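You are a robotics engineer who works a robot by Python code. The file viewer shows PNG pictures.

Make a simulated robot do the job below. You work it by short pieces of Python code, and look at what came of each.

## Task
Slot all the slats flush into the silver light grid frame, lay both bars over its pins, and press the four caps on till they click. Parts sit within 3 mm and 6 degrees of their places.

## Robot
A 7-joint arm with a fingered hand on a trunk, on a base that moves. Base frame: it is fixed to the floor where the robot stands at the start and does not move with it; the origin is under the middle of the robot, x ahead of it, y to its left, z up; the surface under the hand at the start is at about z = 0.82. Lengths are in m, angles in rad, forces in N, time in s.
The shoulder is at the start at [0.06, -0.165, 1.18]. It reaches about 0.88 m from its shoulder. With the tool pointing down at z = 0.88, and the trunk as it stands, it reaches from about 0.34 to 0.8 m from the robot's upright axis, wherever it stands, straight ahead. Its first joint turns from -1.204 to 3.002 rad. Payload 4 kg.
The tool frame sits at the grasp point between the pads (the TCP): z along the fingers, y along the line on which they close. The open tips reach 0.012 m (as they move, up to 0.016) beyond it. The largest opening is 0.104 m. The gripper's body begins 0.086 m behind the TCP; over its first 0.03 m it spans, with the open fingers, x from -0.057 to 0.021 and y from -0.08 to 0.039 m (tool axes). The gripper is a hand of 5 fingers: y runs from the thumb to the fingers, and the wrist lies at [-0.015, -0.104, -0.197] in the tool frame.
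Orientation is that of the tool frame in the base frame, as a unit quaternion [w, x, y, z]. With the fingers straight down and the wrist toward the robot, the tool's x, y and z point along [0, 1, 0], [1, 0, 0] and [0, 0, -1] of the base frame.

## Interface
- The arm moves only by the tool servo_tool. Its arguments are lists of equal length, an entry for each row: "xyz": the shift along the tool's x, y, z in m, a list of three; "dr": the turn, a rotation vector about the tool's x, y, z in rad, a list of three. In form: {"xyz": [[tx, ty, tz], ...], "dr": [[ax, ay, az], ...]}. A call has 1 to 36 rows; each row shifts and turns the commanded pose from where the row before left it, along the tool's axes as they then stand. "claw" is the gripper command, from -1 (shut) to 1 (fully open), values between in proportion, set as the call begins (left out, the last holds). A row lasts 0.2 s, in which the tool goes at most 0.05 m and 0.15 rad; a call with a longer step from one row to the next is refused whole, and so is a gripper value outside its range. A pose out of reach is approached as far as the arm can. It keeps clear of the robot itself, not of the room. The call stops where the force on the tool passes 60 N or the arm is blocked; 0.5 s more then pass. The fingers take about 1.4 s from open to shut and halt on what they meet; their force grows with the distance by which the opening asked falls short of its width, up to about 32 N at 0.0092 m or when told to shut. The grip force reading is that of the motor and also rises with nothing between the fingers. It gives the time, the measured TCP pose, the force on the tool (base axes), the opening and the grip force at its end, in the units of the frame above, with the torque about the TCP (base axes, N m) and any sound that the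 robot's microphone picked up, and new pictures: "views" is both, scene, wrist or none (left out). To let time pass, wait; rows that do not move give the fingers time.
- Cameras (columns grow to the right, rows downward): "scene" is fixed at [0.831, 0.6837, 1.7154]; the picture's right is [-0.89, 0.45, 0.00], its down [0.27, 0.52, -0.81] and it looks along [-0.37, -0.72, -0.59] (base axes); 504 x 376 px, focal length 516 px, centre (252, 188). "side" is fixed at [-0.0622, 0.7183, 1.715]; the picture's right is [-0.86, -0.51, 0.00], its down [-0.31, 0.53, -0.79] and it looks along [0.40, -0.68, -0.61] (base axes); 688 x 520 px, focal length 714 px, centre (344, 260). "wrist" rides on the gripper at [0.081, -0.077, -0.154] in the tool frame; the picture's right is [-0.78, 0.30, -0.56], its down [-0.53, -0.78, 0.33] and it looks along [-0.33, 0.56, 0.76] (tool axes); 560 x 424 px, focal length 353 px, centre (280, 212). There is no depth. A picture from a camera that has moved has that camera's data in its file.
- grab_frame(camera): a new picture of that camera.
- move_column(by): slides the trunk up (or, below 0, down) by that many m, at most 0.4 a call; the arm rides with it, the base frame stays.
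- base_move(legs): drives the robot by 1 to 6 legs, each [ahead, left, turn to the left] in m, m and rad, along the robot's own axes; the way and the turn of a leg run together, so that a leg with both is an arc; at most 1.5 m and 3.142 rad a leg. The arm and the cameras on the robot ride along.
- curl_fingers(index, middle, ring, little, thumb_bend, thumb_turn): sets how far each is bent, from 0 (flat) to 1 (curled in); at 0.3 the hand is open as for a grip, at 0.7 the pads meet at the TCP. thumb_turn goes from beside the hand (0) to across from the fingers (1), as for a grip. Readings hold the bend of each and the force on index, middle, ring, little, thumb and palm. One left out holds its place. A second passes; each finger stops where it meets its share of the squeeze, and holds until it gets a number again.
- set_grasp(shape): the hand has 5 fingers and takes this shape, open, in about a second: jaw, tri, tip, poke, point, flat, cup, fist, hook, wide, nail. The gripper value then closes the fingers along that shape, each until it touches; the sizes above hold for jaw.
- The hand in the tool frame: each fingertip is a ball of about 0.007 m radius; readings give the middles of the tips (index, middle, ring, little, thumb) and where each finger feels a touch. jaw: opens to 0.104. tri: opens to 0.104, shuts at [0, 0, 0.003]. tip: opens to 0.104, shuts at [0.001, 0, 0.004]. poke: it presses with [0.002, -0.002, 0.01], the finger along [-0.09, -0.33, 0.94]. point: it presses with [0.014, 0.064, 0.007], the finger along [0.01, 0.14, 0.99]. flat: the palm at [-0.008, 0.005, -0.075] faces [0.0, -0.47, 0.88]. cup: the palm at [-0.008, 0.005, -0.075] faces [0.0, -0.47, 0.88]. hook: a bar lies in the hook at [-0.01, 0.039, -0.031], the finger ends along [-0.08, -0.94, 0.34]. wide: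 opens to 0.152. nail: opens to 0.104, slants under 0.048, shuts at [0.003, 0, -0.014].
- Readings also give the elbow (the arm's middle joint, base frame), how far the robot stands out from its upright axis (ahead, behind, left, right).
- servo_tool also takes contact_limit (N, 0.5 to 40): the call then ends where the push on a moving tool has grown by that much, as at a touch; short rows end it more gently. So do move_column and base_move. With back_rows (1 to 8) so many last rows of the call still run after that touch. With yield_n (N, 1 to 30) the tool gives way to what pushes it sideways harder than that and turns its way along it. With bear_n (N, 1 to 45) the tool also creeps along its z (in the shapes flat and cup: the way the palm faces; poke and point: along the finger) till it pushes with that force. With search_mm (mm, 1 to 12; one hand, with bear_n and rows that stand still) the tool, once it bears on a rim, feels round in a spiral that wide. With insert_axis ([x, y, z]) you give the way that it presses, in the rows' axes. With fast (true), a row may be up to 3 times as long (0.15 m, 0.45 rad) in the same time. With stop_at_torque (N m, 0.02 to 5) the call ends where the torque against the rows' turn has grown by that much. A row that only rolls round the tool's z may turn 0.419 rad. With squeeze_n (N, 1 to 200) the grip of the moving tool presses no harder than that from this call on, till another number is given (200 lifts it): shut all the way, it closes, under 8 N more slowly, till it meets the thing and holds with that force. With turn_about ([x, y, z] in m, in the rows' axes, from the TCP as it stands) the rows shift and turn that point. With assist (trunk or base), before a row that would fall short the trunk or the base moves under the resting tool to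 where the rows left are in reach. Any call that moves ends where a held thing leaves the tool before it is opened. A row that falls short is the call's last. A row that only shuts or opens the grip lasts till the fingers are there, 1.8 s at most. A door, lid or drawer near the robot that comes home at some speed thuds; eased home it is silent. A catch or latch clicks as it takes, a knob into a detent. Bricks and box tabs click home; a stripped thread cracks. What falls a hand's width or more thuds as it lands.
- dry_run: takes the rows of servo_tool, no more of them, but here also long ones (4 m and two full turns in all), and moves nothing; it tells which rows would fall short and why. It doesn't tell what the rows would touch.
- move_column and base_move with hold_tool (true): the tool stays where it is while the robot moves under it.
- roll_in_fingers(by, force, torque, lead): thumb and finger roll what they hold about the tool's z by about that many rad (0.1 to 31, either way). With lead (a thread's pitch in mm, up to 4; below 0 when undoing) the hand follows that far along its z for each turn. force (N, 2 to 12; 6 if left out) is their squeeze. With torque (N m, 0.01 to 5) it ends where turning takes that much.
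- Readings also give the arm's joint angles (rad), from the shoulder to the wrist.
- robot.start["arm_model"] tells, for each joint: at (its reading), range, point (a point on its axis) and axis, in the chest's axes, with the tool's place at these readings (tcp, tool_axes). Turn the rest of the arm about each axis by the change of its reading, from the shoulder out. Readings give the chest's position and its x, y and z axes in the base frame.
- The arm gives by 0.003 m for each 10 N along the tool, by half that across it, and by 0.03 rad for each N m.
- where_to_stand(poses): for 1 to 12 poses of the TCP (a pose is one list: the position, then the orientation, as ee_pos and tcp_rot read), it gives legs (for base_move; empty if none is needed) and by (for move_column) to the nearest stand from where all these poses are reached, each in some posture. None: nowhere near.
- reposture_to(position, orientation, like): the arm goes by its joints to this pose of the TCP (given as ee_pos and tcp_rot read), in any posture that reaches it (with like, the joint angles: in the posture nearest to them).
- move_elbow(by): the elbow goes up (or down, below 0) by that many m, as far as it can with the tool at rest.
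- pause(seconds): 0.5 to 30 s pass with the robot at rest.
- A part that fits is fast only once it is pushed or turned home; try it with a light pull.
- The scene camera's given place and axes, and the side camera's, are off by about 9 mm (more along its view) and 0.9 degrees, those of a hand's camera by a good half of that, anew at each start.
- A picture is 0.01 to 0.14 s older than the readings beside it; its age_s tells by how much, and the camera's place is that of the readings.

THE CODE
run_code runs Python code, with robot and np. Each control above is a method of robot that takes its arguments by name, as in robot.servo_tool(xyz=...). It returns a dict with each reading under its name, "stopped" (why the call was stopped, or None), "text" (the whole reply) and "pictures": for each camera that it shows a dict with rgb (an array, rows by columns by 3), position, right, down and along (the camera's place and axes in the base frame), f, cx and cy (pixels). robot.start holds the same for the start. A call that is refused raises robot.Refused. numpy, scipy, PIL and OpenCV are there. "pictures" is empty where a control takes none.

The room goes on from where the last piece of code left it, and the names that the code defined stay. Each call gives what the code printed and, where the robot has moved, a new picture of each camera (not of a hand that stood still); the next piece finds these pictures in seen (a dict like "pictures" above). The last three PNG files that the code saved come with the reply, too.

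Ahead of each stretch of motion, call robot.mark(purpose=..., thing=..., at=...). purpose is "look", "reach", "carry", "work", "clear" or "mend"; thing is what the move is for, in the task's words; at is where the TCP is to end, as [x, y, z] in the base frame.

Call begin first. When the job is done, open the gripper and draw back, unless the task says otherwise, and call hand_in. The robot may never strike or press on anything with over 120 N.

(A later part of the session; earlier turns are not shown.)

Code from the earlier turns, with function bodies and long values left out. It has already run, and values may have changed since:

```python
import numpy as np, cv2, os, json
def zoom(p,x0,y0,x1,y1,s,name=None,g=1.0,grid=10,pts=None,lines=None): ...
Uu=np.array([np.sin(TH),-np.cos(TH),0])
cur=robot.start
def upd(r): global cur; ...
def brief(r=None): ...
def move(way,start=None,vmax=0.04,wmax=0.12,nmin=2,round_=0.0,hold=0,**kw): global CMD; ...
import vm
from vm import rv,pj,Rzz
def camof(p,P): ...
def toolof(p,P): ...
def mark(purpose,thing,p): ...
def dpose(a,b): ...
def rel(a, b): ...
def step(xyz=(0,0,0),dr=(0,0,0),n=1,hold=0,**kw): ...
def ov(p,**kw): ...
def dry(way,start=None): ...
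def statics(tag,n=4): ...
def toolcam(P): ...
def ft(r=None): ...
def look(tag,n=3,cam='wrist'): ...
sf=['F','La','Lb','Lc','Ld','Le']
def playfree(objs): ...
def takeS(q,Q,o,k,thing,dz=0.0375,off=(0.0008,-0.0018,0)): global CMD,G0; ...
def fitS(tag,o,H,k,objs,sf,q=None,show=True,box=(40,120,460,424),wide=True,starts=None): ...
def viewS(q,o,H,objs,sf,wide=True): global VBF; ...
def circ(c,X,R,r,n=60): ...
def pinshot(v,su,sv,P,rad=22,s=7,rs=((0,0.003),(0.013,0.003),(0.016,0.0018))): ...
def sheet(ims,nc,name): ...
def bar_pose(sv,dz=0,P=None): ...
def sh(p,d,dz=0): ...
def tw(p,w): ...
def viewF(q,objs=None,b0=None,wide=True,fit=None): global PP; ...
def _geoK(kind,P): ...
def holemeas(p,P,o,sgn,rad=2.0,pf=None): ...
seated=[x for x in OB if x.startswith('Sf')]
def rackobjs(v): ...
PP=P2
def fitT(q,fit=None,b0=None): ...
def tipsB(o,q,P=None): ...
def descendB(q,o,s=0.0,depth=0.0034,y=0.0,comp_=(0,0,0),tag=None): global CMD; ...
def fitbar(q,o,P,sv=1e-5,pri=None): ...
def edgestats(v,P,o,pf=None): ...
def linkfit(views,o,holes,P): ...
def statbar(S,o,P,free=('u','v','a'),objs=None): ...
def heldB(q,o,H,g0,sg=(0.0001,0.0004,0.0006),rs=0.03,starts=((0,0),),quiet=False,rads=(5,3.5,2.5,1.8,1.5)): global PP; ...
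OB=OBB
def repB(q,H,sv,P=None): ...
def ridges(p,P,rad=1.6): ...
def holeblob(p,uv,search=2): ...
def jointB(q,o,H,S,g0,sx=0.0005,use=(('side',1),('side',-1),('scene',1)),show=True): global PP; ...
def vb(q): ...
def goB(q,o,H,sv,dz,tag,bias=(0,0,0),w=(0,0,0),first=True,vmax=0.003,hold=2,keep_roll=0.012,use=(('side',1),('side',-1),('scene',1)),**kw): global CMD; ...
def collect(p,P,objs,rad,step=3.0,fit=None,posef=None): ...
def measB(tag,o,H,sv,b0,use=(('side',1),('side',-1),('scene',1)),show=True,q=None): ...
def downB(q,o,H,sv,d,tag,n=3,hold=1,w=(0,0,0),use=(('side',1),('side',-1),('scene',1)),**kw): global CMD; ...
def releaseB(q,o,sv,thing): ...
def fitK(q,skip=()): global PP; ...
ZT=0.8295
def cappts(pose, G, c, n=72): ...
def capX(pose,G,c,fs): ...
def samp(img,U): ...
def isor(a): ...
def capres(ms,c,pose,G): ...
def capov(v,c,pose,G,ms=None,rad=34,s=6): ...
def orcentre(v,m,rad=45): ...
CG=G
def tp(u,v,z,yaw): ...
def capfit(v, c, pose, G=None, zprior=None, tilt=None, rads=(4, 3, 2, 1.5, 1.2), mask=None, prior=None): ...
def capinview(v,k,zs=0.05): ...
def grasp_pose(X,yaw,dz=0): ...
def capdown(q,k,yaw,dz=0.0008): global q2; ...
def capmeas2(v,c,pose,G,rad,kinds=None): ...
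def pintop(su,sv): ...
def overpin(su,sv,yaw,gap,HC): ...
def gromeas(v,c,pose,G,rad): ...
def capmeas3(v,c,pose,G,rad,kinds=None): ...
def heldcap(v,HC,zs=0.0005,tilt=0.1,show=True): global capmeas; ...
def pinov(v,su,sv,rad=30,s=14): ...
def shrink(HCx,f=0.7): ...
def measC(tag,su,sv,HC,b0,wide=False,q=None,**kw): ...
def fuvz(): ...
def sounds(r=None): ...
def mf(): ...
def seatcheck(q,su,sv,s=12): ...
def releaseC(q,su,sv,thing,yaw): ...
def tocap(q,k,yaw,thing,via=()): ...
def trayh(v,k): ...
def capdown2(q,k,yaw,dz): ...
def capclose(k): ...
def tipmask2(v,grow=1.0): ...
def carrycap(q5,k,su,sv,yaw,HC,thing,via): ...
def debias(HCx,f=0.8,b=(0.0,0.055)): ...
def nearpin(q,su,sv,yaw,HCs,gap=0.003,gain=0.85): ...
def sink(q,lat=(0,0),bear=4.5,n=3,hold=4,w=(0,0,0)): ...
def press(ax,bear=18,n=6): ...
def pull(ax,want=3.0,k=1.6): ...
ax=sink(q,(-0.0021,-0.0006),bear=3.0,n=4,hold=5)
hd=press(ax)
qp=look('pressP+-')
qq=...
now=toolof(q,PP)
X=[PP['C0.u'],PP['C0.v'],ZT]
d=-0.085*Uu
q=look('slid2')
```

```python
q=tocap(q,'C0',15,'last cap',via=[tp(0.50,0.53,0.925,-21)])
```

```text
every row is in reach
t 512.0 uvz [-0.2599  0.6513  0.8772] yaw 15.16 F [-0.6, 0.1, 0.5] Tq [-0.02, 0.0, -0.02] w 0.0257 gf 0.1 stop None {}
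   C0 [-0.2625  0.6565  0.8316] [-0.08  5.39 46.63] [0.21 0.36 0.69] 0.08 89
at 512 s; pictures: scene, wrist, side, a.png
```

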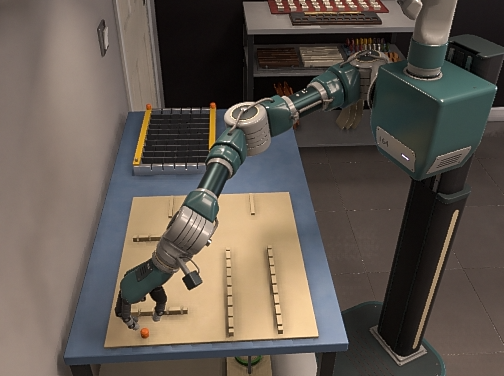

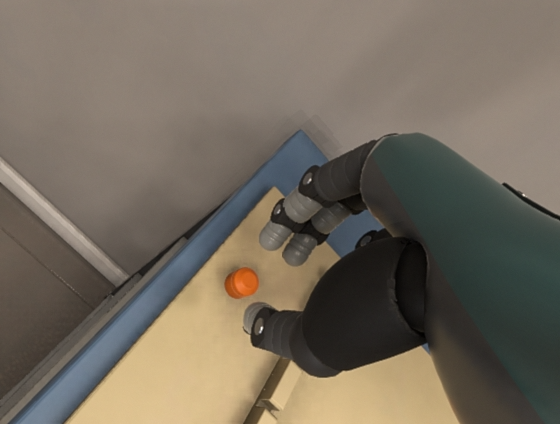

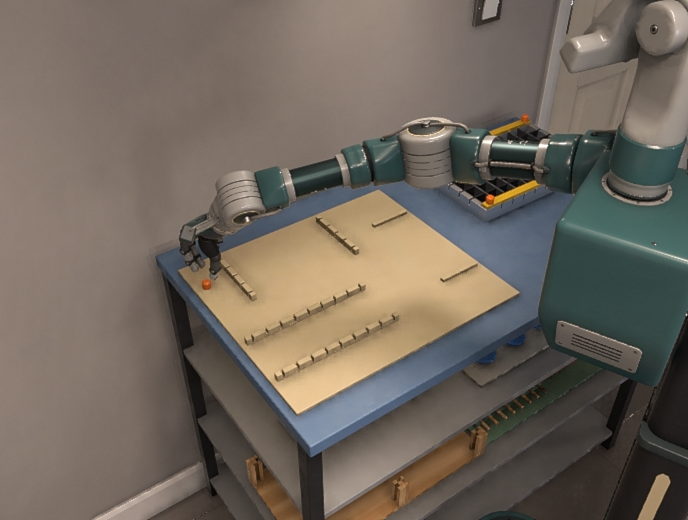

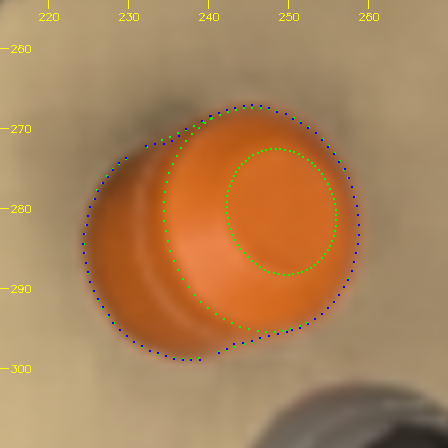

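```python
now=toolof(q,PP);r=capinview(q,'C0');g=grasp_pose(r[0][0],15,-0.0002);print('  step',dpose(g,now),dry([g],now))
move([(np.r_[g[0][:2],g[0][2]+0.012],g[1]),g],start=now,vmax=0.012,round_=0.5,contact_limit=5)
q2=look('inC0');r2=capinview(q2,'C0');n2=toolof(q2,PP);h=rel(n2,r2[0]);print(np.round(r2[0][0],4),np.round(h[0]*1000,2),r2[3],len(r2[1]),'by readings',(n2[0][2]-r[0][0][2])*1000)
sheet([capov(q2,camof(q2,PP),r2[0],CG,r2[1],40,9)],1,'a.png')
```

```text
step (array([ -1.3 ,   4.59, -33.98]), array([-9.3,  3.1, -1.5])) every row is in reach
t 513.8 uvz [-0.2616  0.6572  0.8412] yaw 15.33 F [-0.2, 0.3, -0.6] Tq [-0.05, 0.01, 0.02] w 0.0257 gf 0.0 stop None {}
[-0.2621  0.6551  0.8295] [ 1.42 -0.16 13.2 ] 0.23651386513109357 90 by readings 11.077830461484805
at 514 s; pictures: scene, wrist, side, a.png
```

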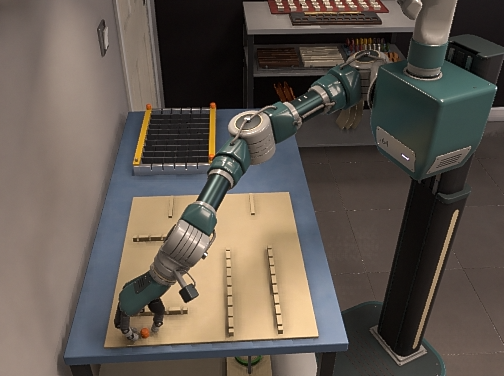

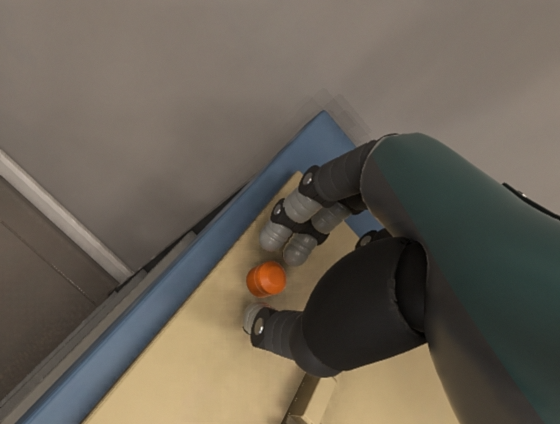

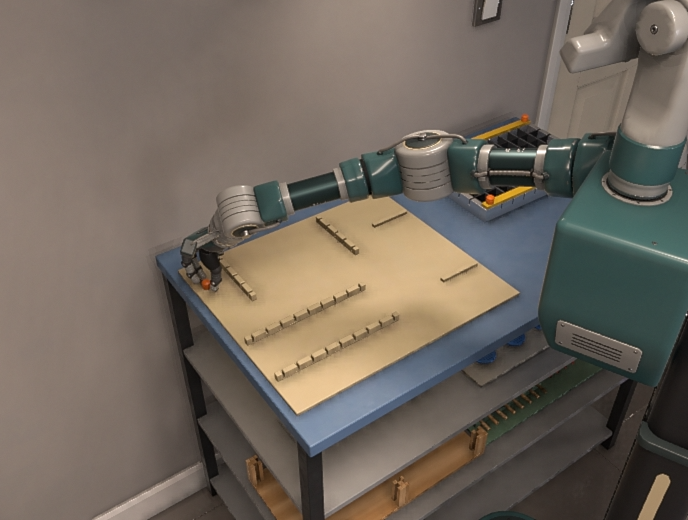

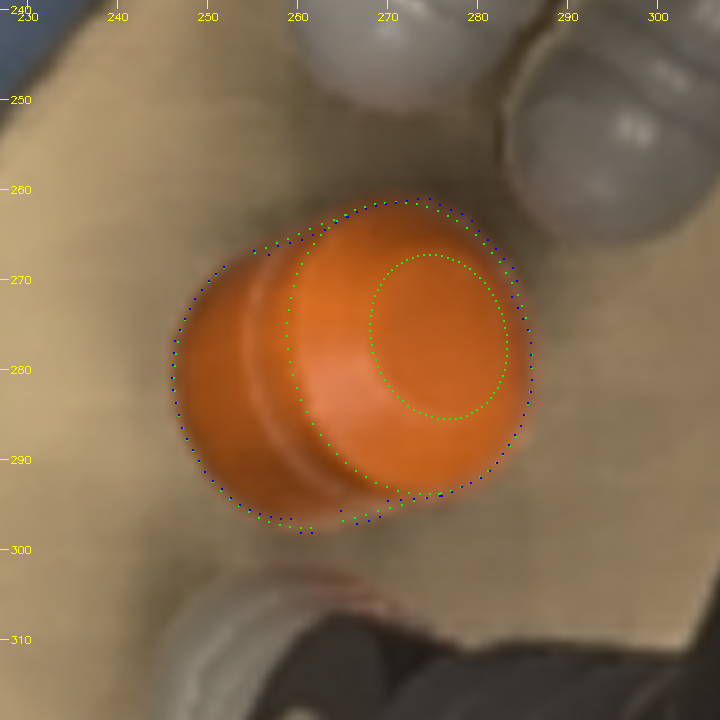

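```python
step((0.0016,-0.0006,0),n=1,hold=4,claw=-1,squeeze_n=13);ft();print(fuvz())
q5=look('gripC0');n5=toolof(q5,PP);print((n5[0]-n2[0])*1000)
HCa=(np.array([-0.0005,0,0.0126]),h[1]);HC1,a1=heldcap(q5,HCa,zs=0.0008);sheet([a1],1,'a.png')
```

```text
t 515.3 uvz [-0.2612  0.6569  0.8431] yaw 15.16 F [-0.7, 0.2, 0.3] Tq [0.02, 0.01, 0.02] w 0.0091 gf 9.5 stop None {}
515.3 9.5 [4.0, 4.3] 8.4 [[9.2, 14.8, 4.7], [-8.9, 13.7, 3.6], [-0.2, -11.3, 4.0]] [[5.9, 10.5, 4.2], [-6.2, 9.1, 4.0], [-0.1, -4.3, 2.7]]
[ 0.1 -0.7  0.3]
[0.07038598 0.0810504  1.01801066]
  cap in tool: bottom [ 1.5   1.62 12.73] axis [ 0.004  0.088 -0.996] sd [ 0.25  0.32  0.51 14.61 12.98] med 0.11 80
at 515 s; pictures: scene, wrist, side, a.png
```

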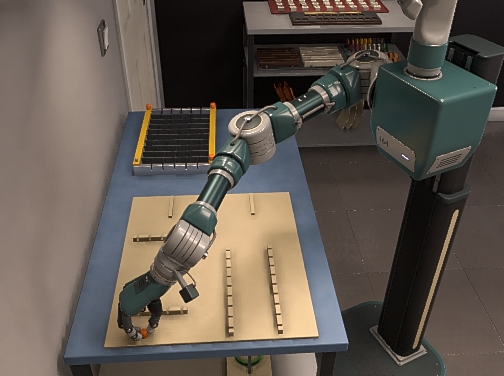

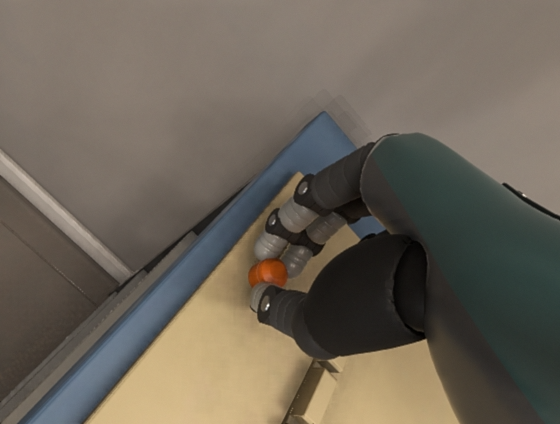

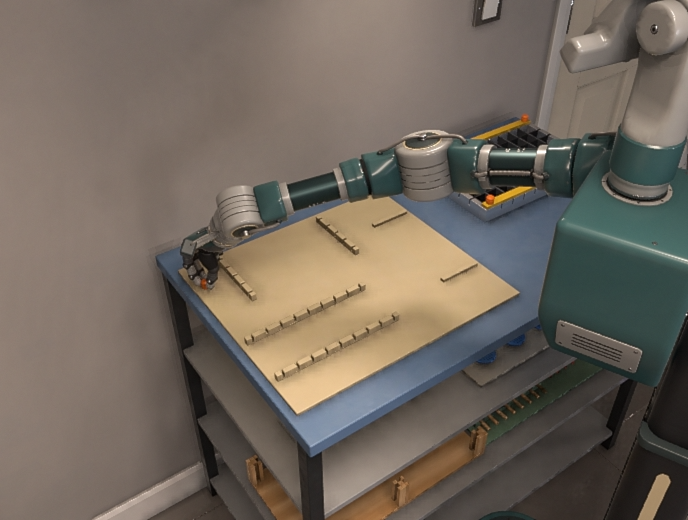

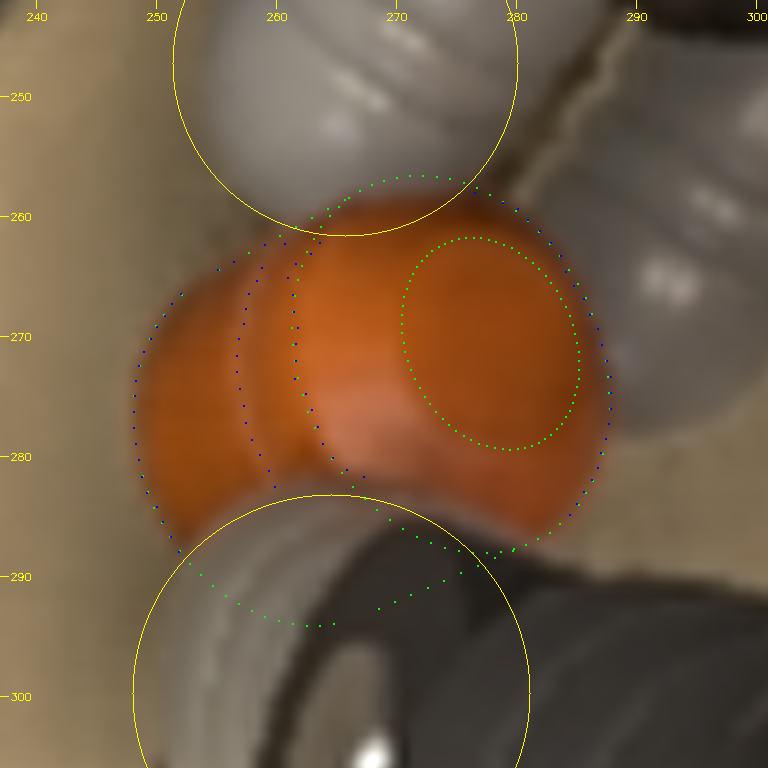

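```python
HC=debias(HC1,0.7)
carrycap(q5,'C0',-1,1,-5,HC,'last cap',[tp(n5[0][0]+0.06,n5[0][1]+0.008,0.918,13)])
q,HC2=measC('hovP-+',-1,1,HC,(0,0.001,0.002,-0.003,0.002,0),wide=True)
ov(q,objs=OB,box=(100,100,560,424),s=2.4,name='b.png')
```

```text
every row is in reach
t 519.5 uvz [0.3454 0.7416 0.8987] yaw -5.23 F [-0.5, 0.4, -0.2] Tq [0.02, 0.01, 0.02] w 0.0084 gf 12.6 stop None {}
519.5 12.6 [7.0, 7.6] 11.3 [[7.2, 13.0, 3.7], [-9.2, 11.6, 3.4], [-1.5, -9.8, 3.0]] [[5.0, 9.6, 4.2], [-5.7, 9.0, 3.7], [-0.4, -4.6, 3.4]]
  view scores [1086, 1086, 1084, 1086, 1086, 1086, 1086, 1085, 449, 999, 910, 1086, 1086] [-0.4  1.5 -0.6  0.9 -5.1 -1.4] med 0.39 vis-cmd (array([-1.45,  1.04, -4.39]), array([ 1.5,  2.8, -5.6]))
  refined 911 -> 1103 [ 0.5  1.8  1.7 -0.8  2.4  0.8] med 0.34
  cap in tool: bottom [ 1.23  1.84 12.62] axis [ 0.008  0.071 -0.997] sd [ 0.22  0.31  0.44 20.63 15.84] med 0.17 65
  cap bottom vs pin top [-1.67  1.21 15.31] axis [0.009 0.049 0.999]
at 520 s; pictures: scene, wrist, side, a.png, b.png
```

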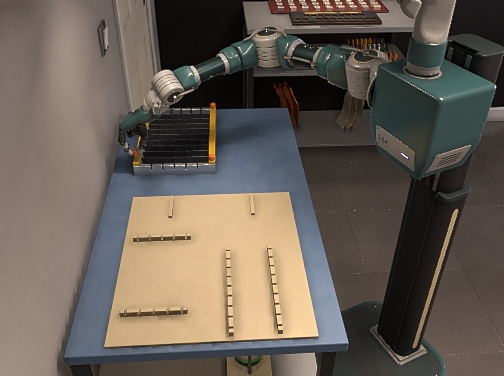

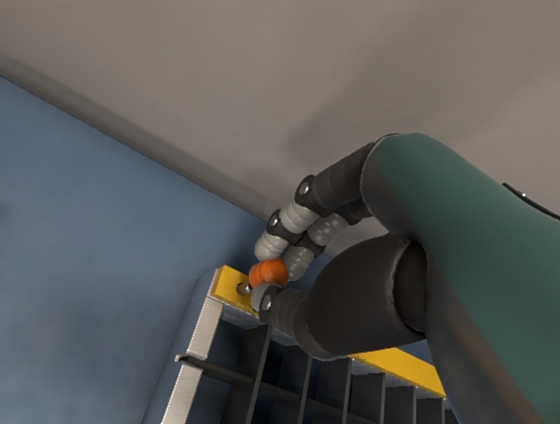

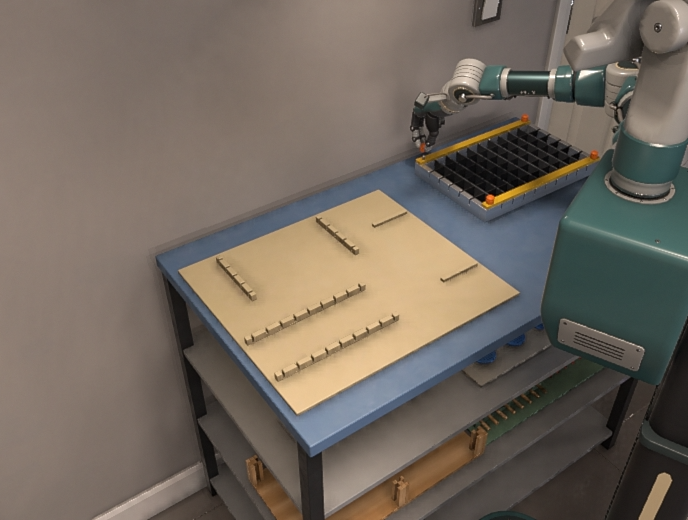

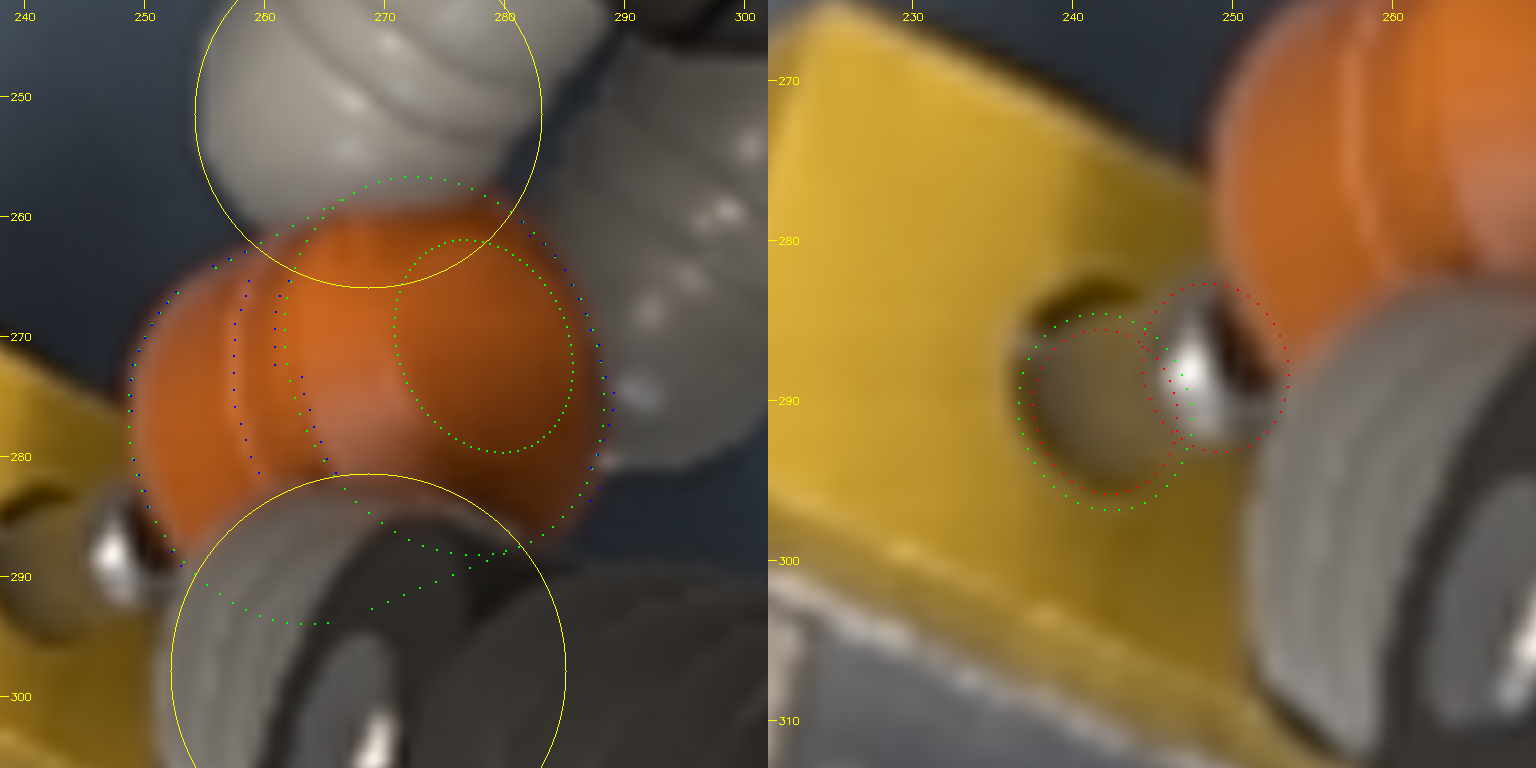

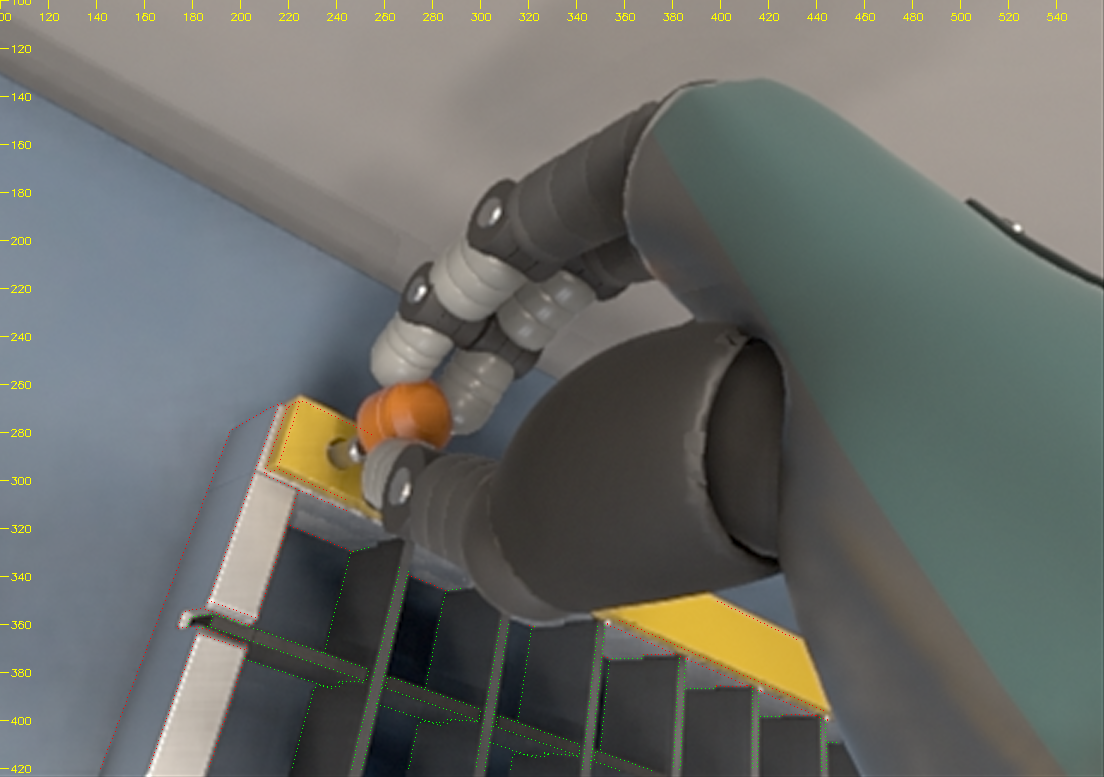

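```python
HCs=debias(HC2);HCs=(HCs[0]+np.array([-0.49,0.46,1])*0.0008+[-0.0002,-0.0003,0],HCs[1])
nearpin(q,-1,1,-5,HCs)
q,HC3=measC('nearP-+',-1,1,HC,vb(q))
```

```text
step (array([  0.86,  -1.12, -11.47]), array([-9.5, -5.5,  3.5]))
t 520.7 uvz [0.3457 0.7415 0.8878] yaw -5.22 F [0.3, -0.4, 0.4] Tq [-0.01, -0.01, 0.01] w 0.0084 gf 13.2 stop None {}
520.7 13.2 [7.0, 7.6] 11.2 [[7.2, 13.0, 3.7], [-9.2, 11.6, 3.4], [-1.5, -9.8, 3.0]] [[4.7, 10.2, 4.4], [-6.0, 8.8, 3.8], [0.6, -5.4, 2.8]]
  view scores [1171, 1177, 1230, 1189, 1125, 1171, 1221] [-0.   0.7  1.6 -3.4  3.5 -2.5] med 0.36 vis-cmd (array([-0.35,  1.14,  0.23]), array([-3.3, -6.8, -5.5]))
  refined 1110 -> 1230 [-0.1  0.3  1.4 -1.7  3.1 -0.1] med 0.30
  cap in tool: bottom [ 1.29  1.81 12.61] axis [ 0.005  0.078 -0.997] sd [ 0.22  0.29  0.43 18.81 15.55] med 0.17 65
  cap bottom vs pin top [-1.22  1.04  4.04] axis [-0.     0.066  0.998]
at 521 s; pictures: scene, wrist, side, a.png
```

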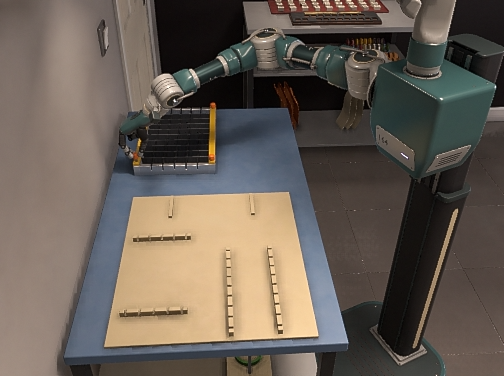

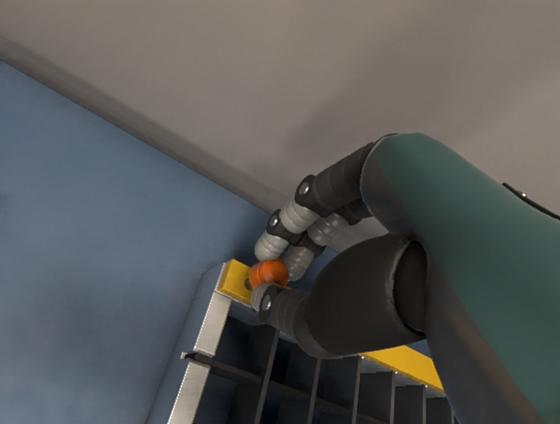

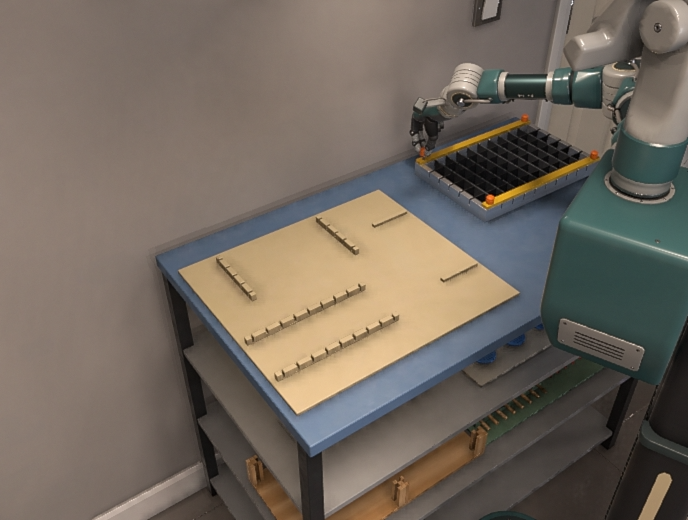

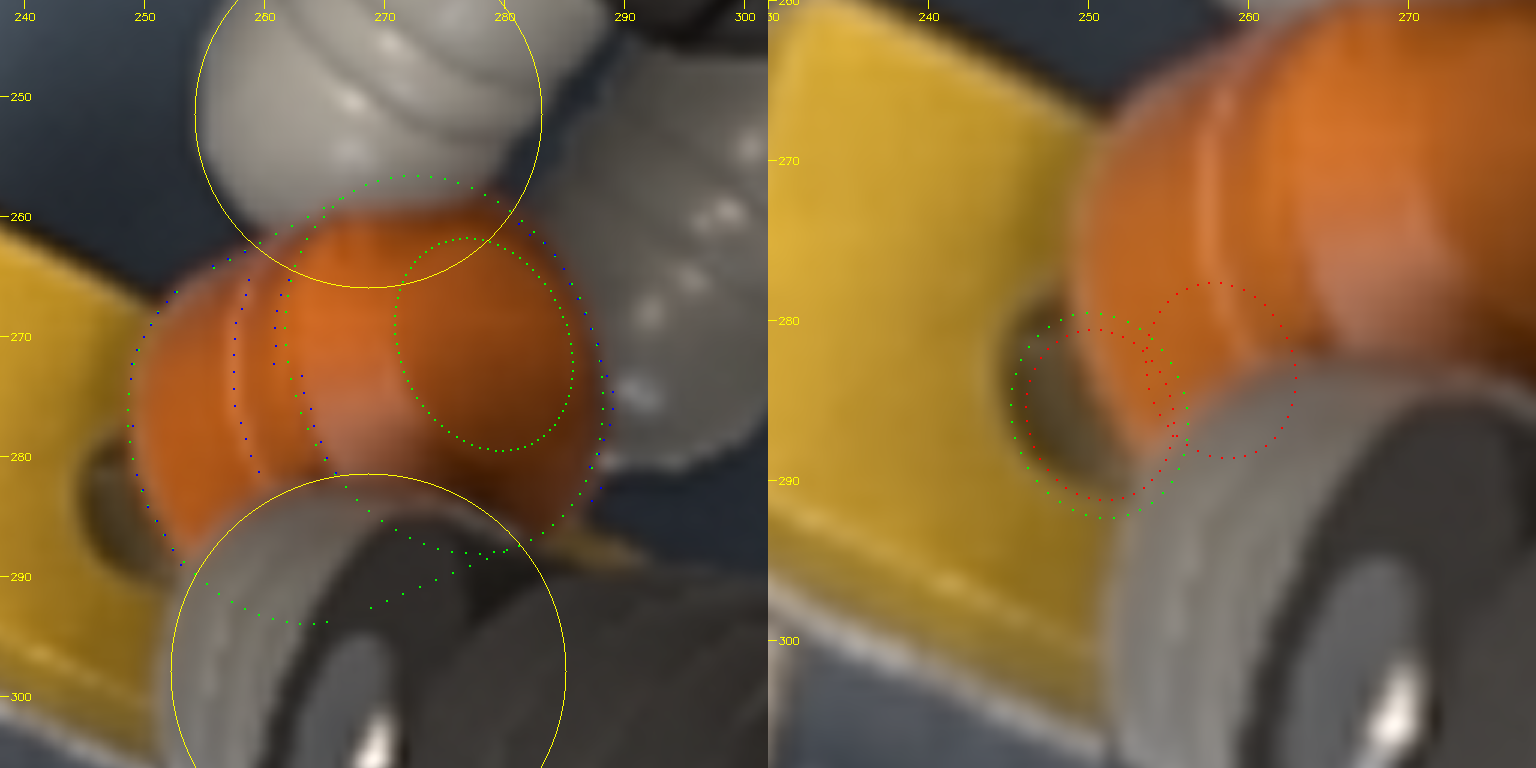

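```python
mark('work','last cap',overpin(-1,1,-5,-0.009,HC)[0])
ax=sink(q,(0.0005,-0.0013),bear=3.5,n=2,hold=7)
q,HC4=measC('onP-+',-1,1,HC,vb(q))
```

```text
t 523.0 uvz [0.3449 0.7403 0.876 ] yaw -5.22 F [-0.4, -0.9, 3.6] Tq [0.0, -0.01, 0.01] w 0.0098 gf 13.2 stop None {}
523.0 13.2 [7.1, 7.2] 11.1 [[9.2, 12.8, 2.0], [-9.2, 11.6, 3.4], [-0.4, -10.9, 2.6]] [[6.2, 10.3, 2.9], [-5.8, 9.2, 3.7], [0.6, -5.2, 3.7]]
  F uvz [ 1.  -0.   3.6] mean [-0.6  0.4  1.2] []
  view scores [1035, 1028, 1035, 1035, 1023, 1035, 1035] [-0.8  2.4  0.7 -2.9  0.5 -1.2] med 0.43 vis-cmd (array([  0.6,  -0.4, -11.1]), array([-1.4, -9.6, -5.6]))
  refined 997 -> 1273 [-0.6  1.4  1.9  0.4  4.5  1.4] med 0.29
  cap in tool: bottom [ 0.99  2.21 12.55] axis [-0.006  0.042 -0.999] sd [ 0.22  0.33  0.44 19.54 14.63] med 0.18 69
  cap bottom vs pin top [-0.4  -0.38 -6.11] axis [0.009 0.026 1.   ]
at 523 s; pictures: scene, wrist, side, a.png
```

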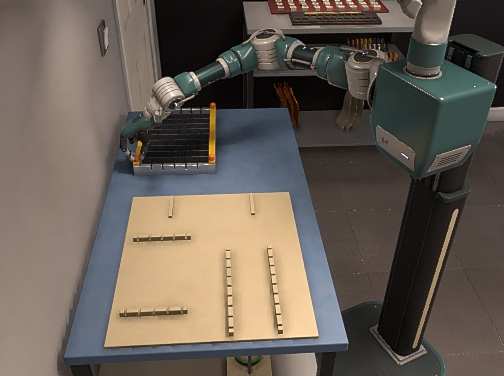

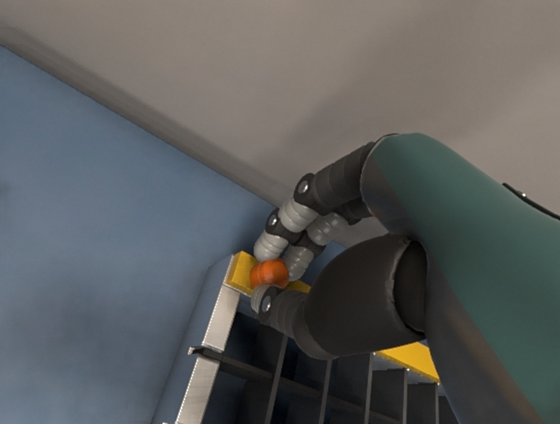

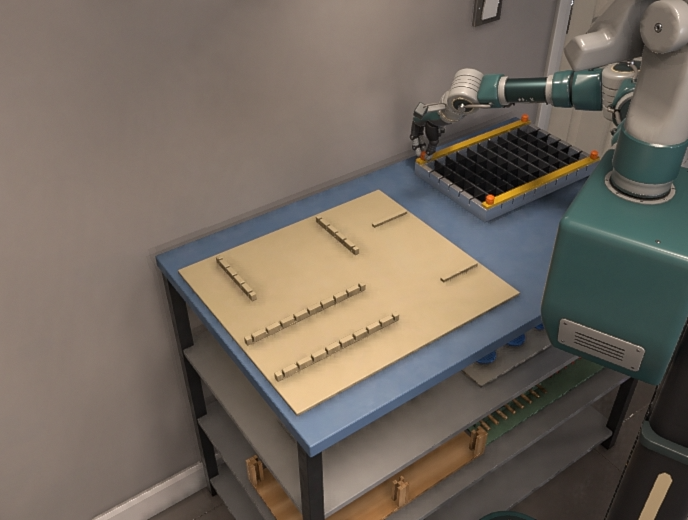

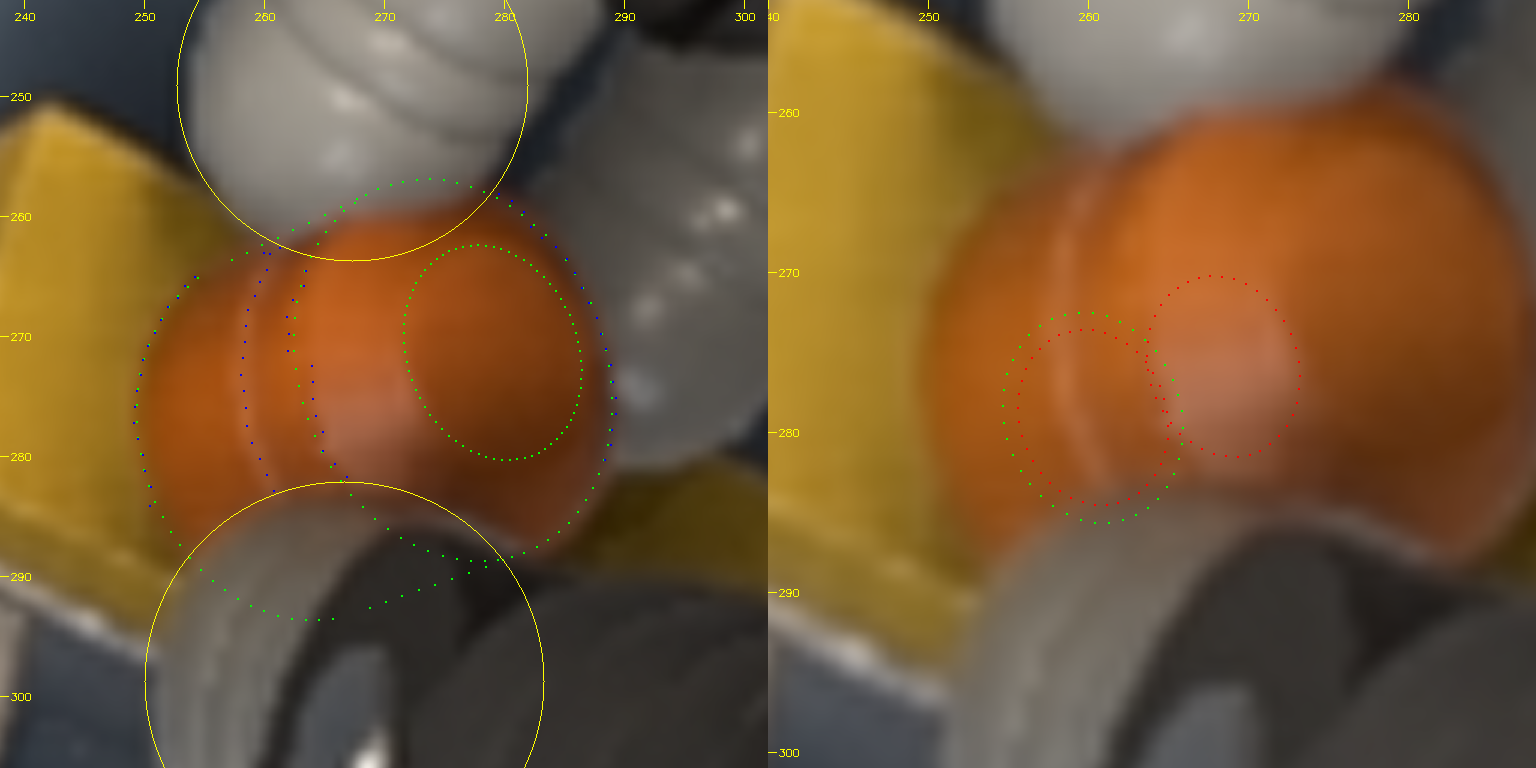

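```python
hd=press(ax);qp=look('pressP-+')
if hd:
    pull(ax);qq=look('pullP-+');sheet([zoom(v,225,240,305,310,6,None,0.8) for v in (q,qp,qq)],3,'b.png')
```

```text
t 524.5 uvz [0.3459 0.7415 0.8739] yaw -4.65 F [-1.8, -0.3, 14.8] Tq [0.01, -0.04, -0.01] w 0.01 gf 12.8 stop None {'heard': 'snap'}
524.5 12.8 [8.4, 8.2] 13.2 [[8.8, 12.2, 1.2], [-9.2, 11.0, 3.1], [-0.4, -10.9, 2.6]] [[4.9, 8.8, 1.6], [-6.0, 7.7, 4.1], [0.6, -5.6, 1.4]]
  F uvz [ 1.  -1.5 14.8] mean [ 0.1 -1.  12.6] ['heard: snap']
t 526.2 uvz [0.3455 0.7395 0.8748] yaw -4.55 F [0.5, 0.2, 0.9] Tq [-0.01, -0.07, 0.03] w 0.0089 gf 9.2 stop None {}
526.2 9.2 [7.6, 5.5] 8.6 [[8.1, 13.4, 3.4], [-9.1, 12.4, 4.1], [0.3, -10.8, 3.1]] [[5.4, 9.8, 4.2], [-4.9, 8.4, 4.1], [0.9, -5.5, 2.5]]
  lifted 11.1 F [-0.4  0.4  0.9] mean [-1.   1.6  1.4] [] rose 0.9
at 526 s; pictures: scene, wrist, side, b.png
```

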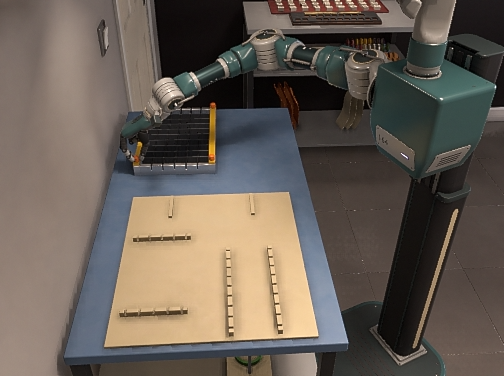

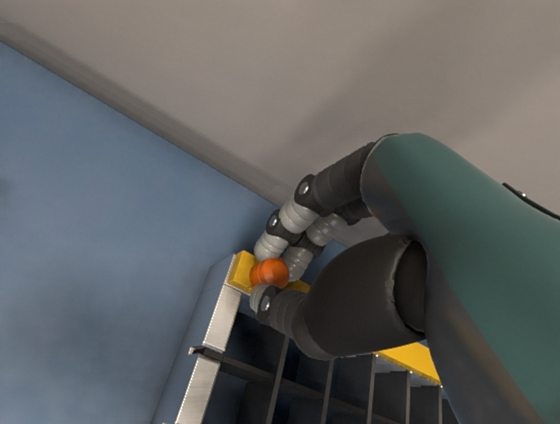

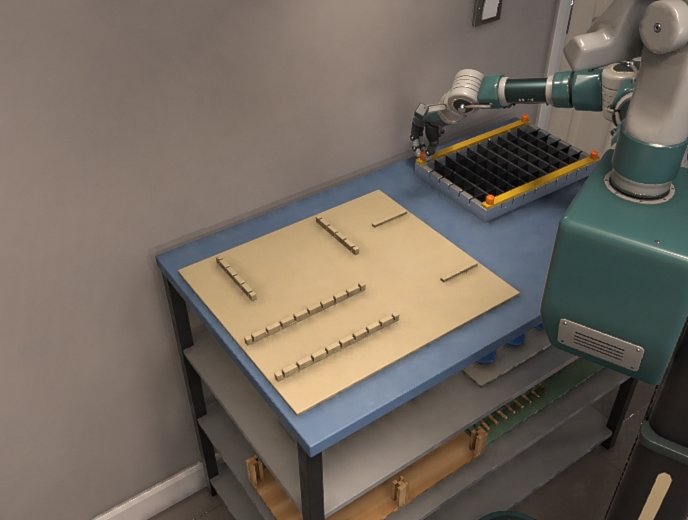

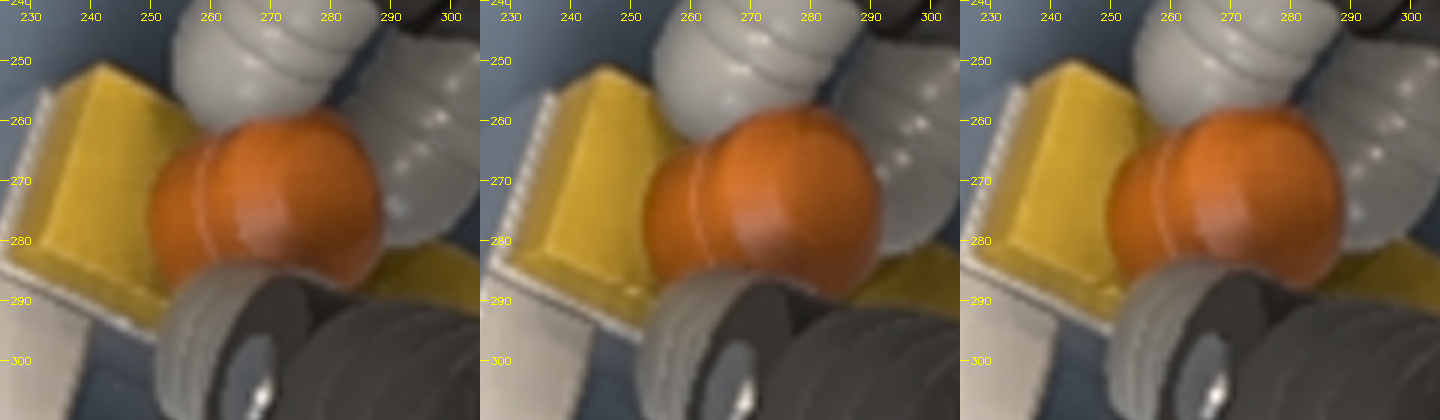

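```python
step(tuple(-ax*0.003),n=2,hold=2);ft();print(fuvz(),mf(),sounds())
qq2=look('pull2P-+');sheet([zoom(v,225,240,305,310,8,None,0.8) for v in (qq,qq2)],2,'b.png')
```

```text
t 527.3 uvz [0.3466 0.7394 0.8758] yaw -4.55 F [2.8, 2.1, -4.2] Tq [0.02, -0.01, 0.06] w 0.0074 gf 13.1 stop None {}
527.3 13.1 [10.1, 6.0] 10.3 [[8.0, 13.7, 4.1], [-9.1, 12.4, 4.1], [0.0, -10.7, 3.8]] [[6.8, 11.0, 4.4], [-5.5, 8.8, 3.6], [1.2, -5.6, 3.7]]
[-3.   1.7 -4.2] [-2.2  1.8 -2.8] []
at 527 s; pictures: scene, wrist, side, b.png
```

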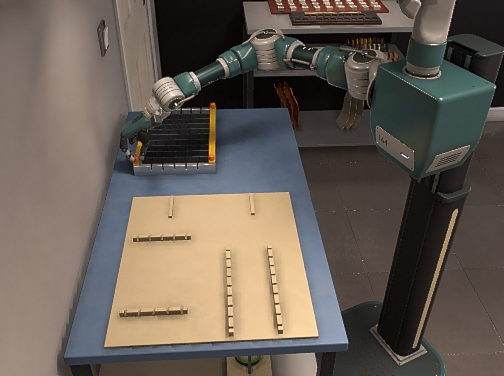

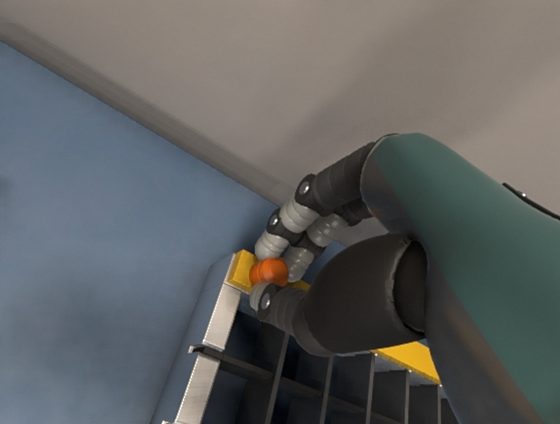

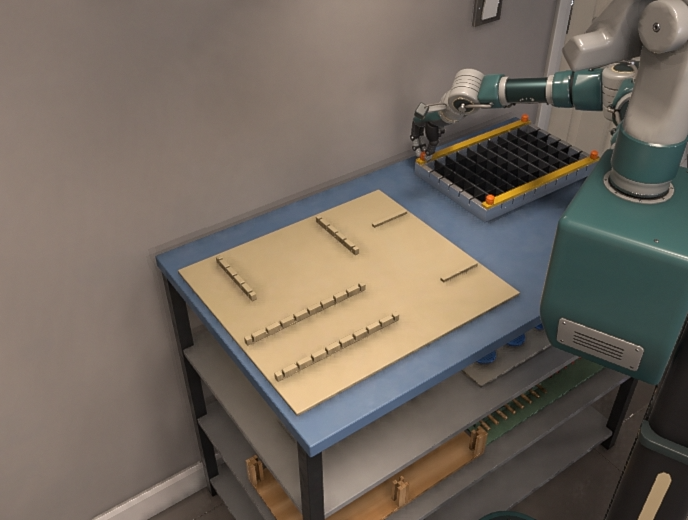

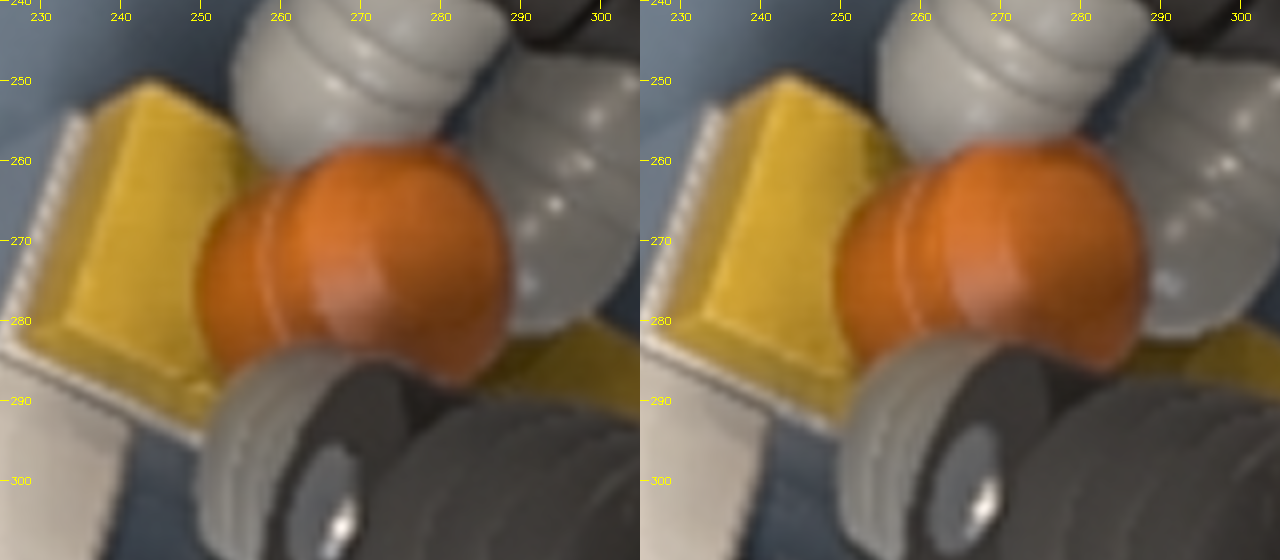

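```python
for j in range(6): PP[f"{qq2['tag']}.{j}"]=0.0
q=releaseC(qq2,-1,1,'last cap',-5)
now=toolof(q,PP);tc=toolcam(PP);F=vm.opose('F',PP)
for cand in (tp(0.50,0.48,1.05,-25),tp(0.58,0.50,1.05,-30),tp(0.60,0.52,1.06,-45),tp(0.55,0.50,1.08,-45),tp(0.45,0.48,1.05,-45)):
    c=(cand[0]+cand[1]@tc[0],cand[1]@tc[1])+tuple(tc[2:])
    print(cand[0],[np.round(pj(c,pintop(su,sv))).tolist() for su,sv in((-1,-1),(1,-1),(1,1),(-1,1))],dry([cand],now))
```

```text
t 529.4 uvz [0.3469 0.7393 0.8762] yaw -4.81 F [0.6, 0.5, -0.6] Tq [0.02, 0.03, 0.01] w 0.0248 gf 0.1 stop None {}
529.4 0.1 [0.0, 0.0] 0.0 [[8.7, 21.0, 3.7], [-8.9, 21.5, 3.5], [0.5, -22.3, 4.2]] 
[-0.7  0.3 -0.6] []
t 530.9 uvz [0.3453 0.7394 0.9167] yaw -5.22 F [-0.4, 0.1, -0.5] Tq [-0.01, 0.01, 0.02] w 0.025 gf 0.1 stop None {}
  view scores [1155, 1153, 1155, 1151, 1155, 1155, 1155, 1206, 1151, 859, 992, 1151, 1155] [-0.5  1.5 -3.8  1.3 -9.2 -0.4] med 0.29 vis-cmd (array([ 2.1 ,  1.01, -1.89]), array([ 5.6, -9. , -6.1]))
  refined 1023 -> 1200 [-0.   1.   1.4 -0.1  3.4  1.6] med 0.31
  cap -1 1 vs seat on bar [-0.42  0.21  1.94] [0.14 0.14 0.4 ] med 0.28 67
[0.5  0.48 1.05] [[-59.0, 253.0], [312.0, 283.0], [299.0, 127.0], [15.0, 20.0]] every row is in reach
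[0.58 0.5  1.05] [[-290.0, 313.0], [253.0, 290.0], [236.0, 112.0], [-168.0, -1.0]] every row is in reach
[0.6  0.52 1.06] [[-396.0, 518.0], [230.0, 294.0], [171.0, 106.0], [-401.0, 86.0]] every row is in reach
[0.55 0.5  1.08] [[-200.0, 410.0], [253.0, 267.0], [198.0, 102.0], [-233.0, 83.0]] every row is in reach
[0.45 0.48 1.05] [[4.0, 313.0], [321.0, 228.0], [266.0, 80.0], [-50.0, 48.0]] every row is in reach
at 531 s; pictures: scene, wrist, side, a.png
```

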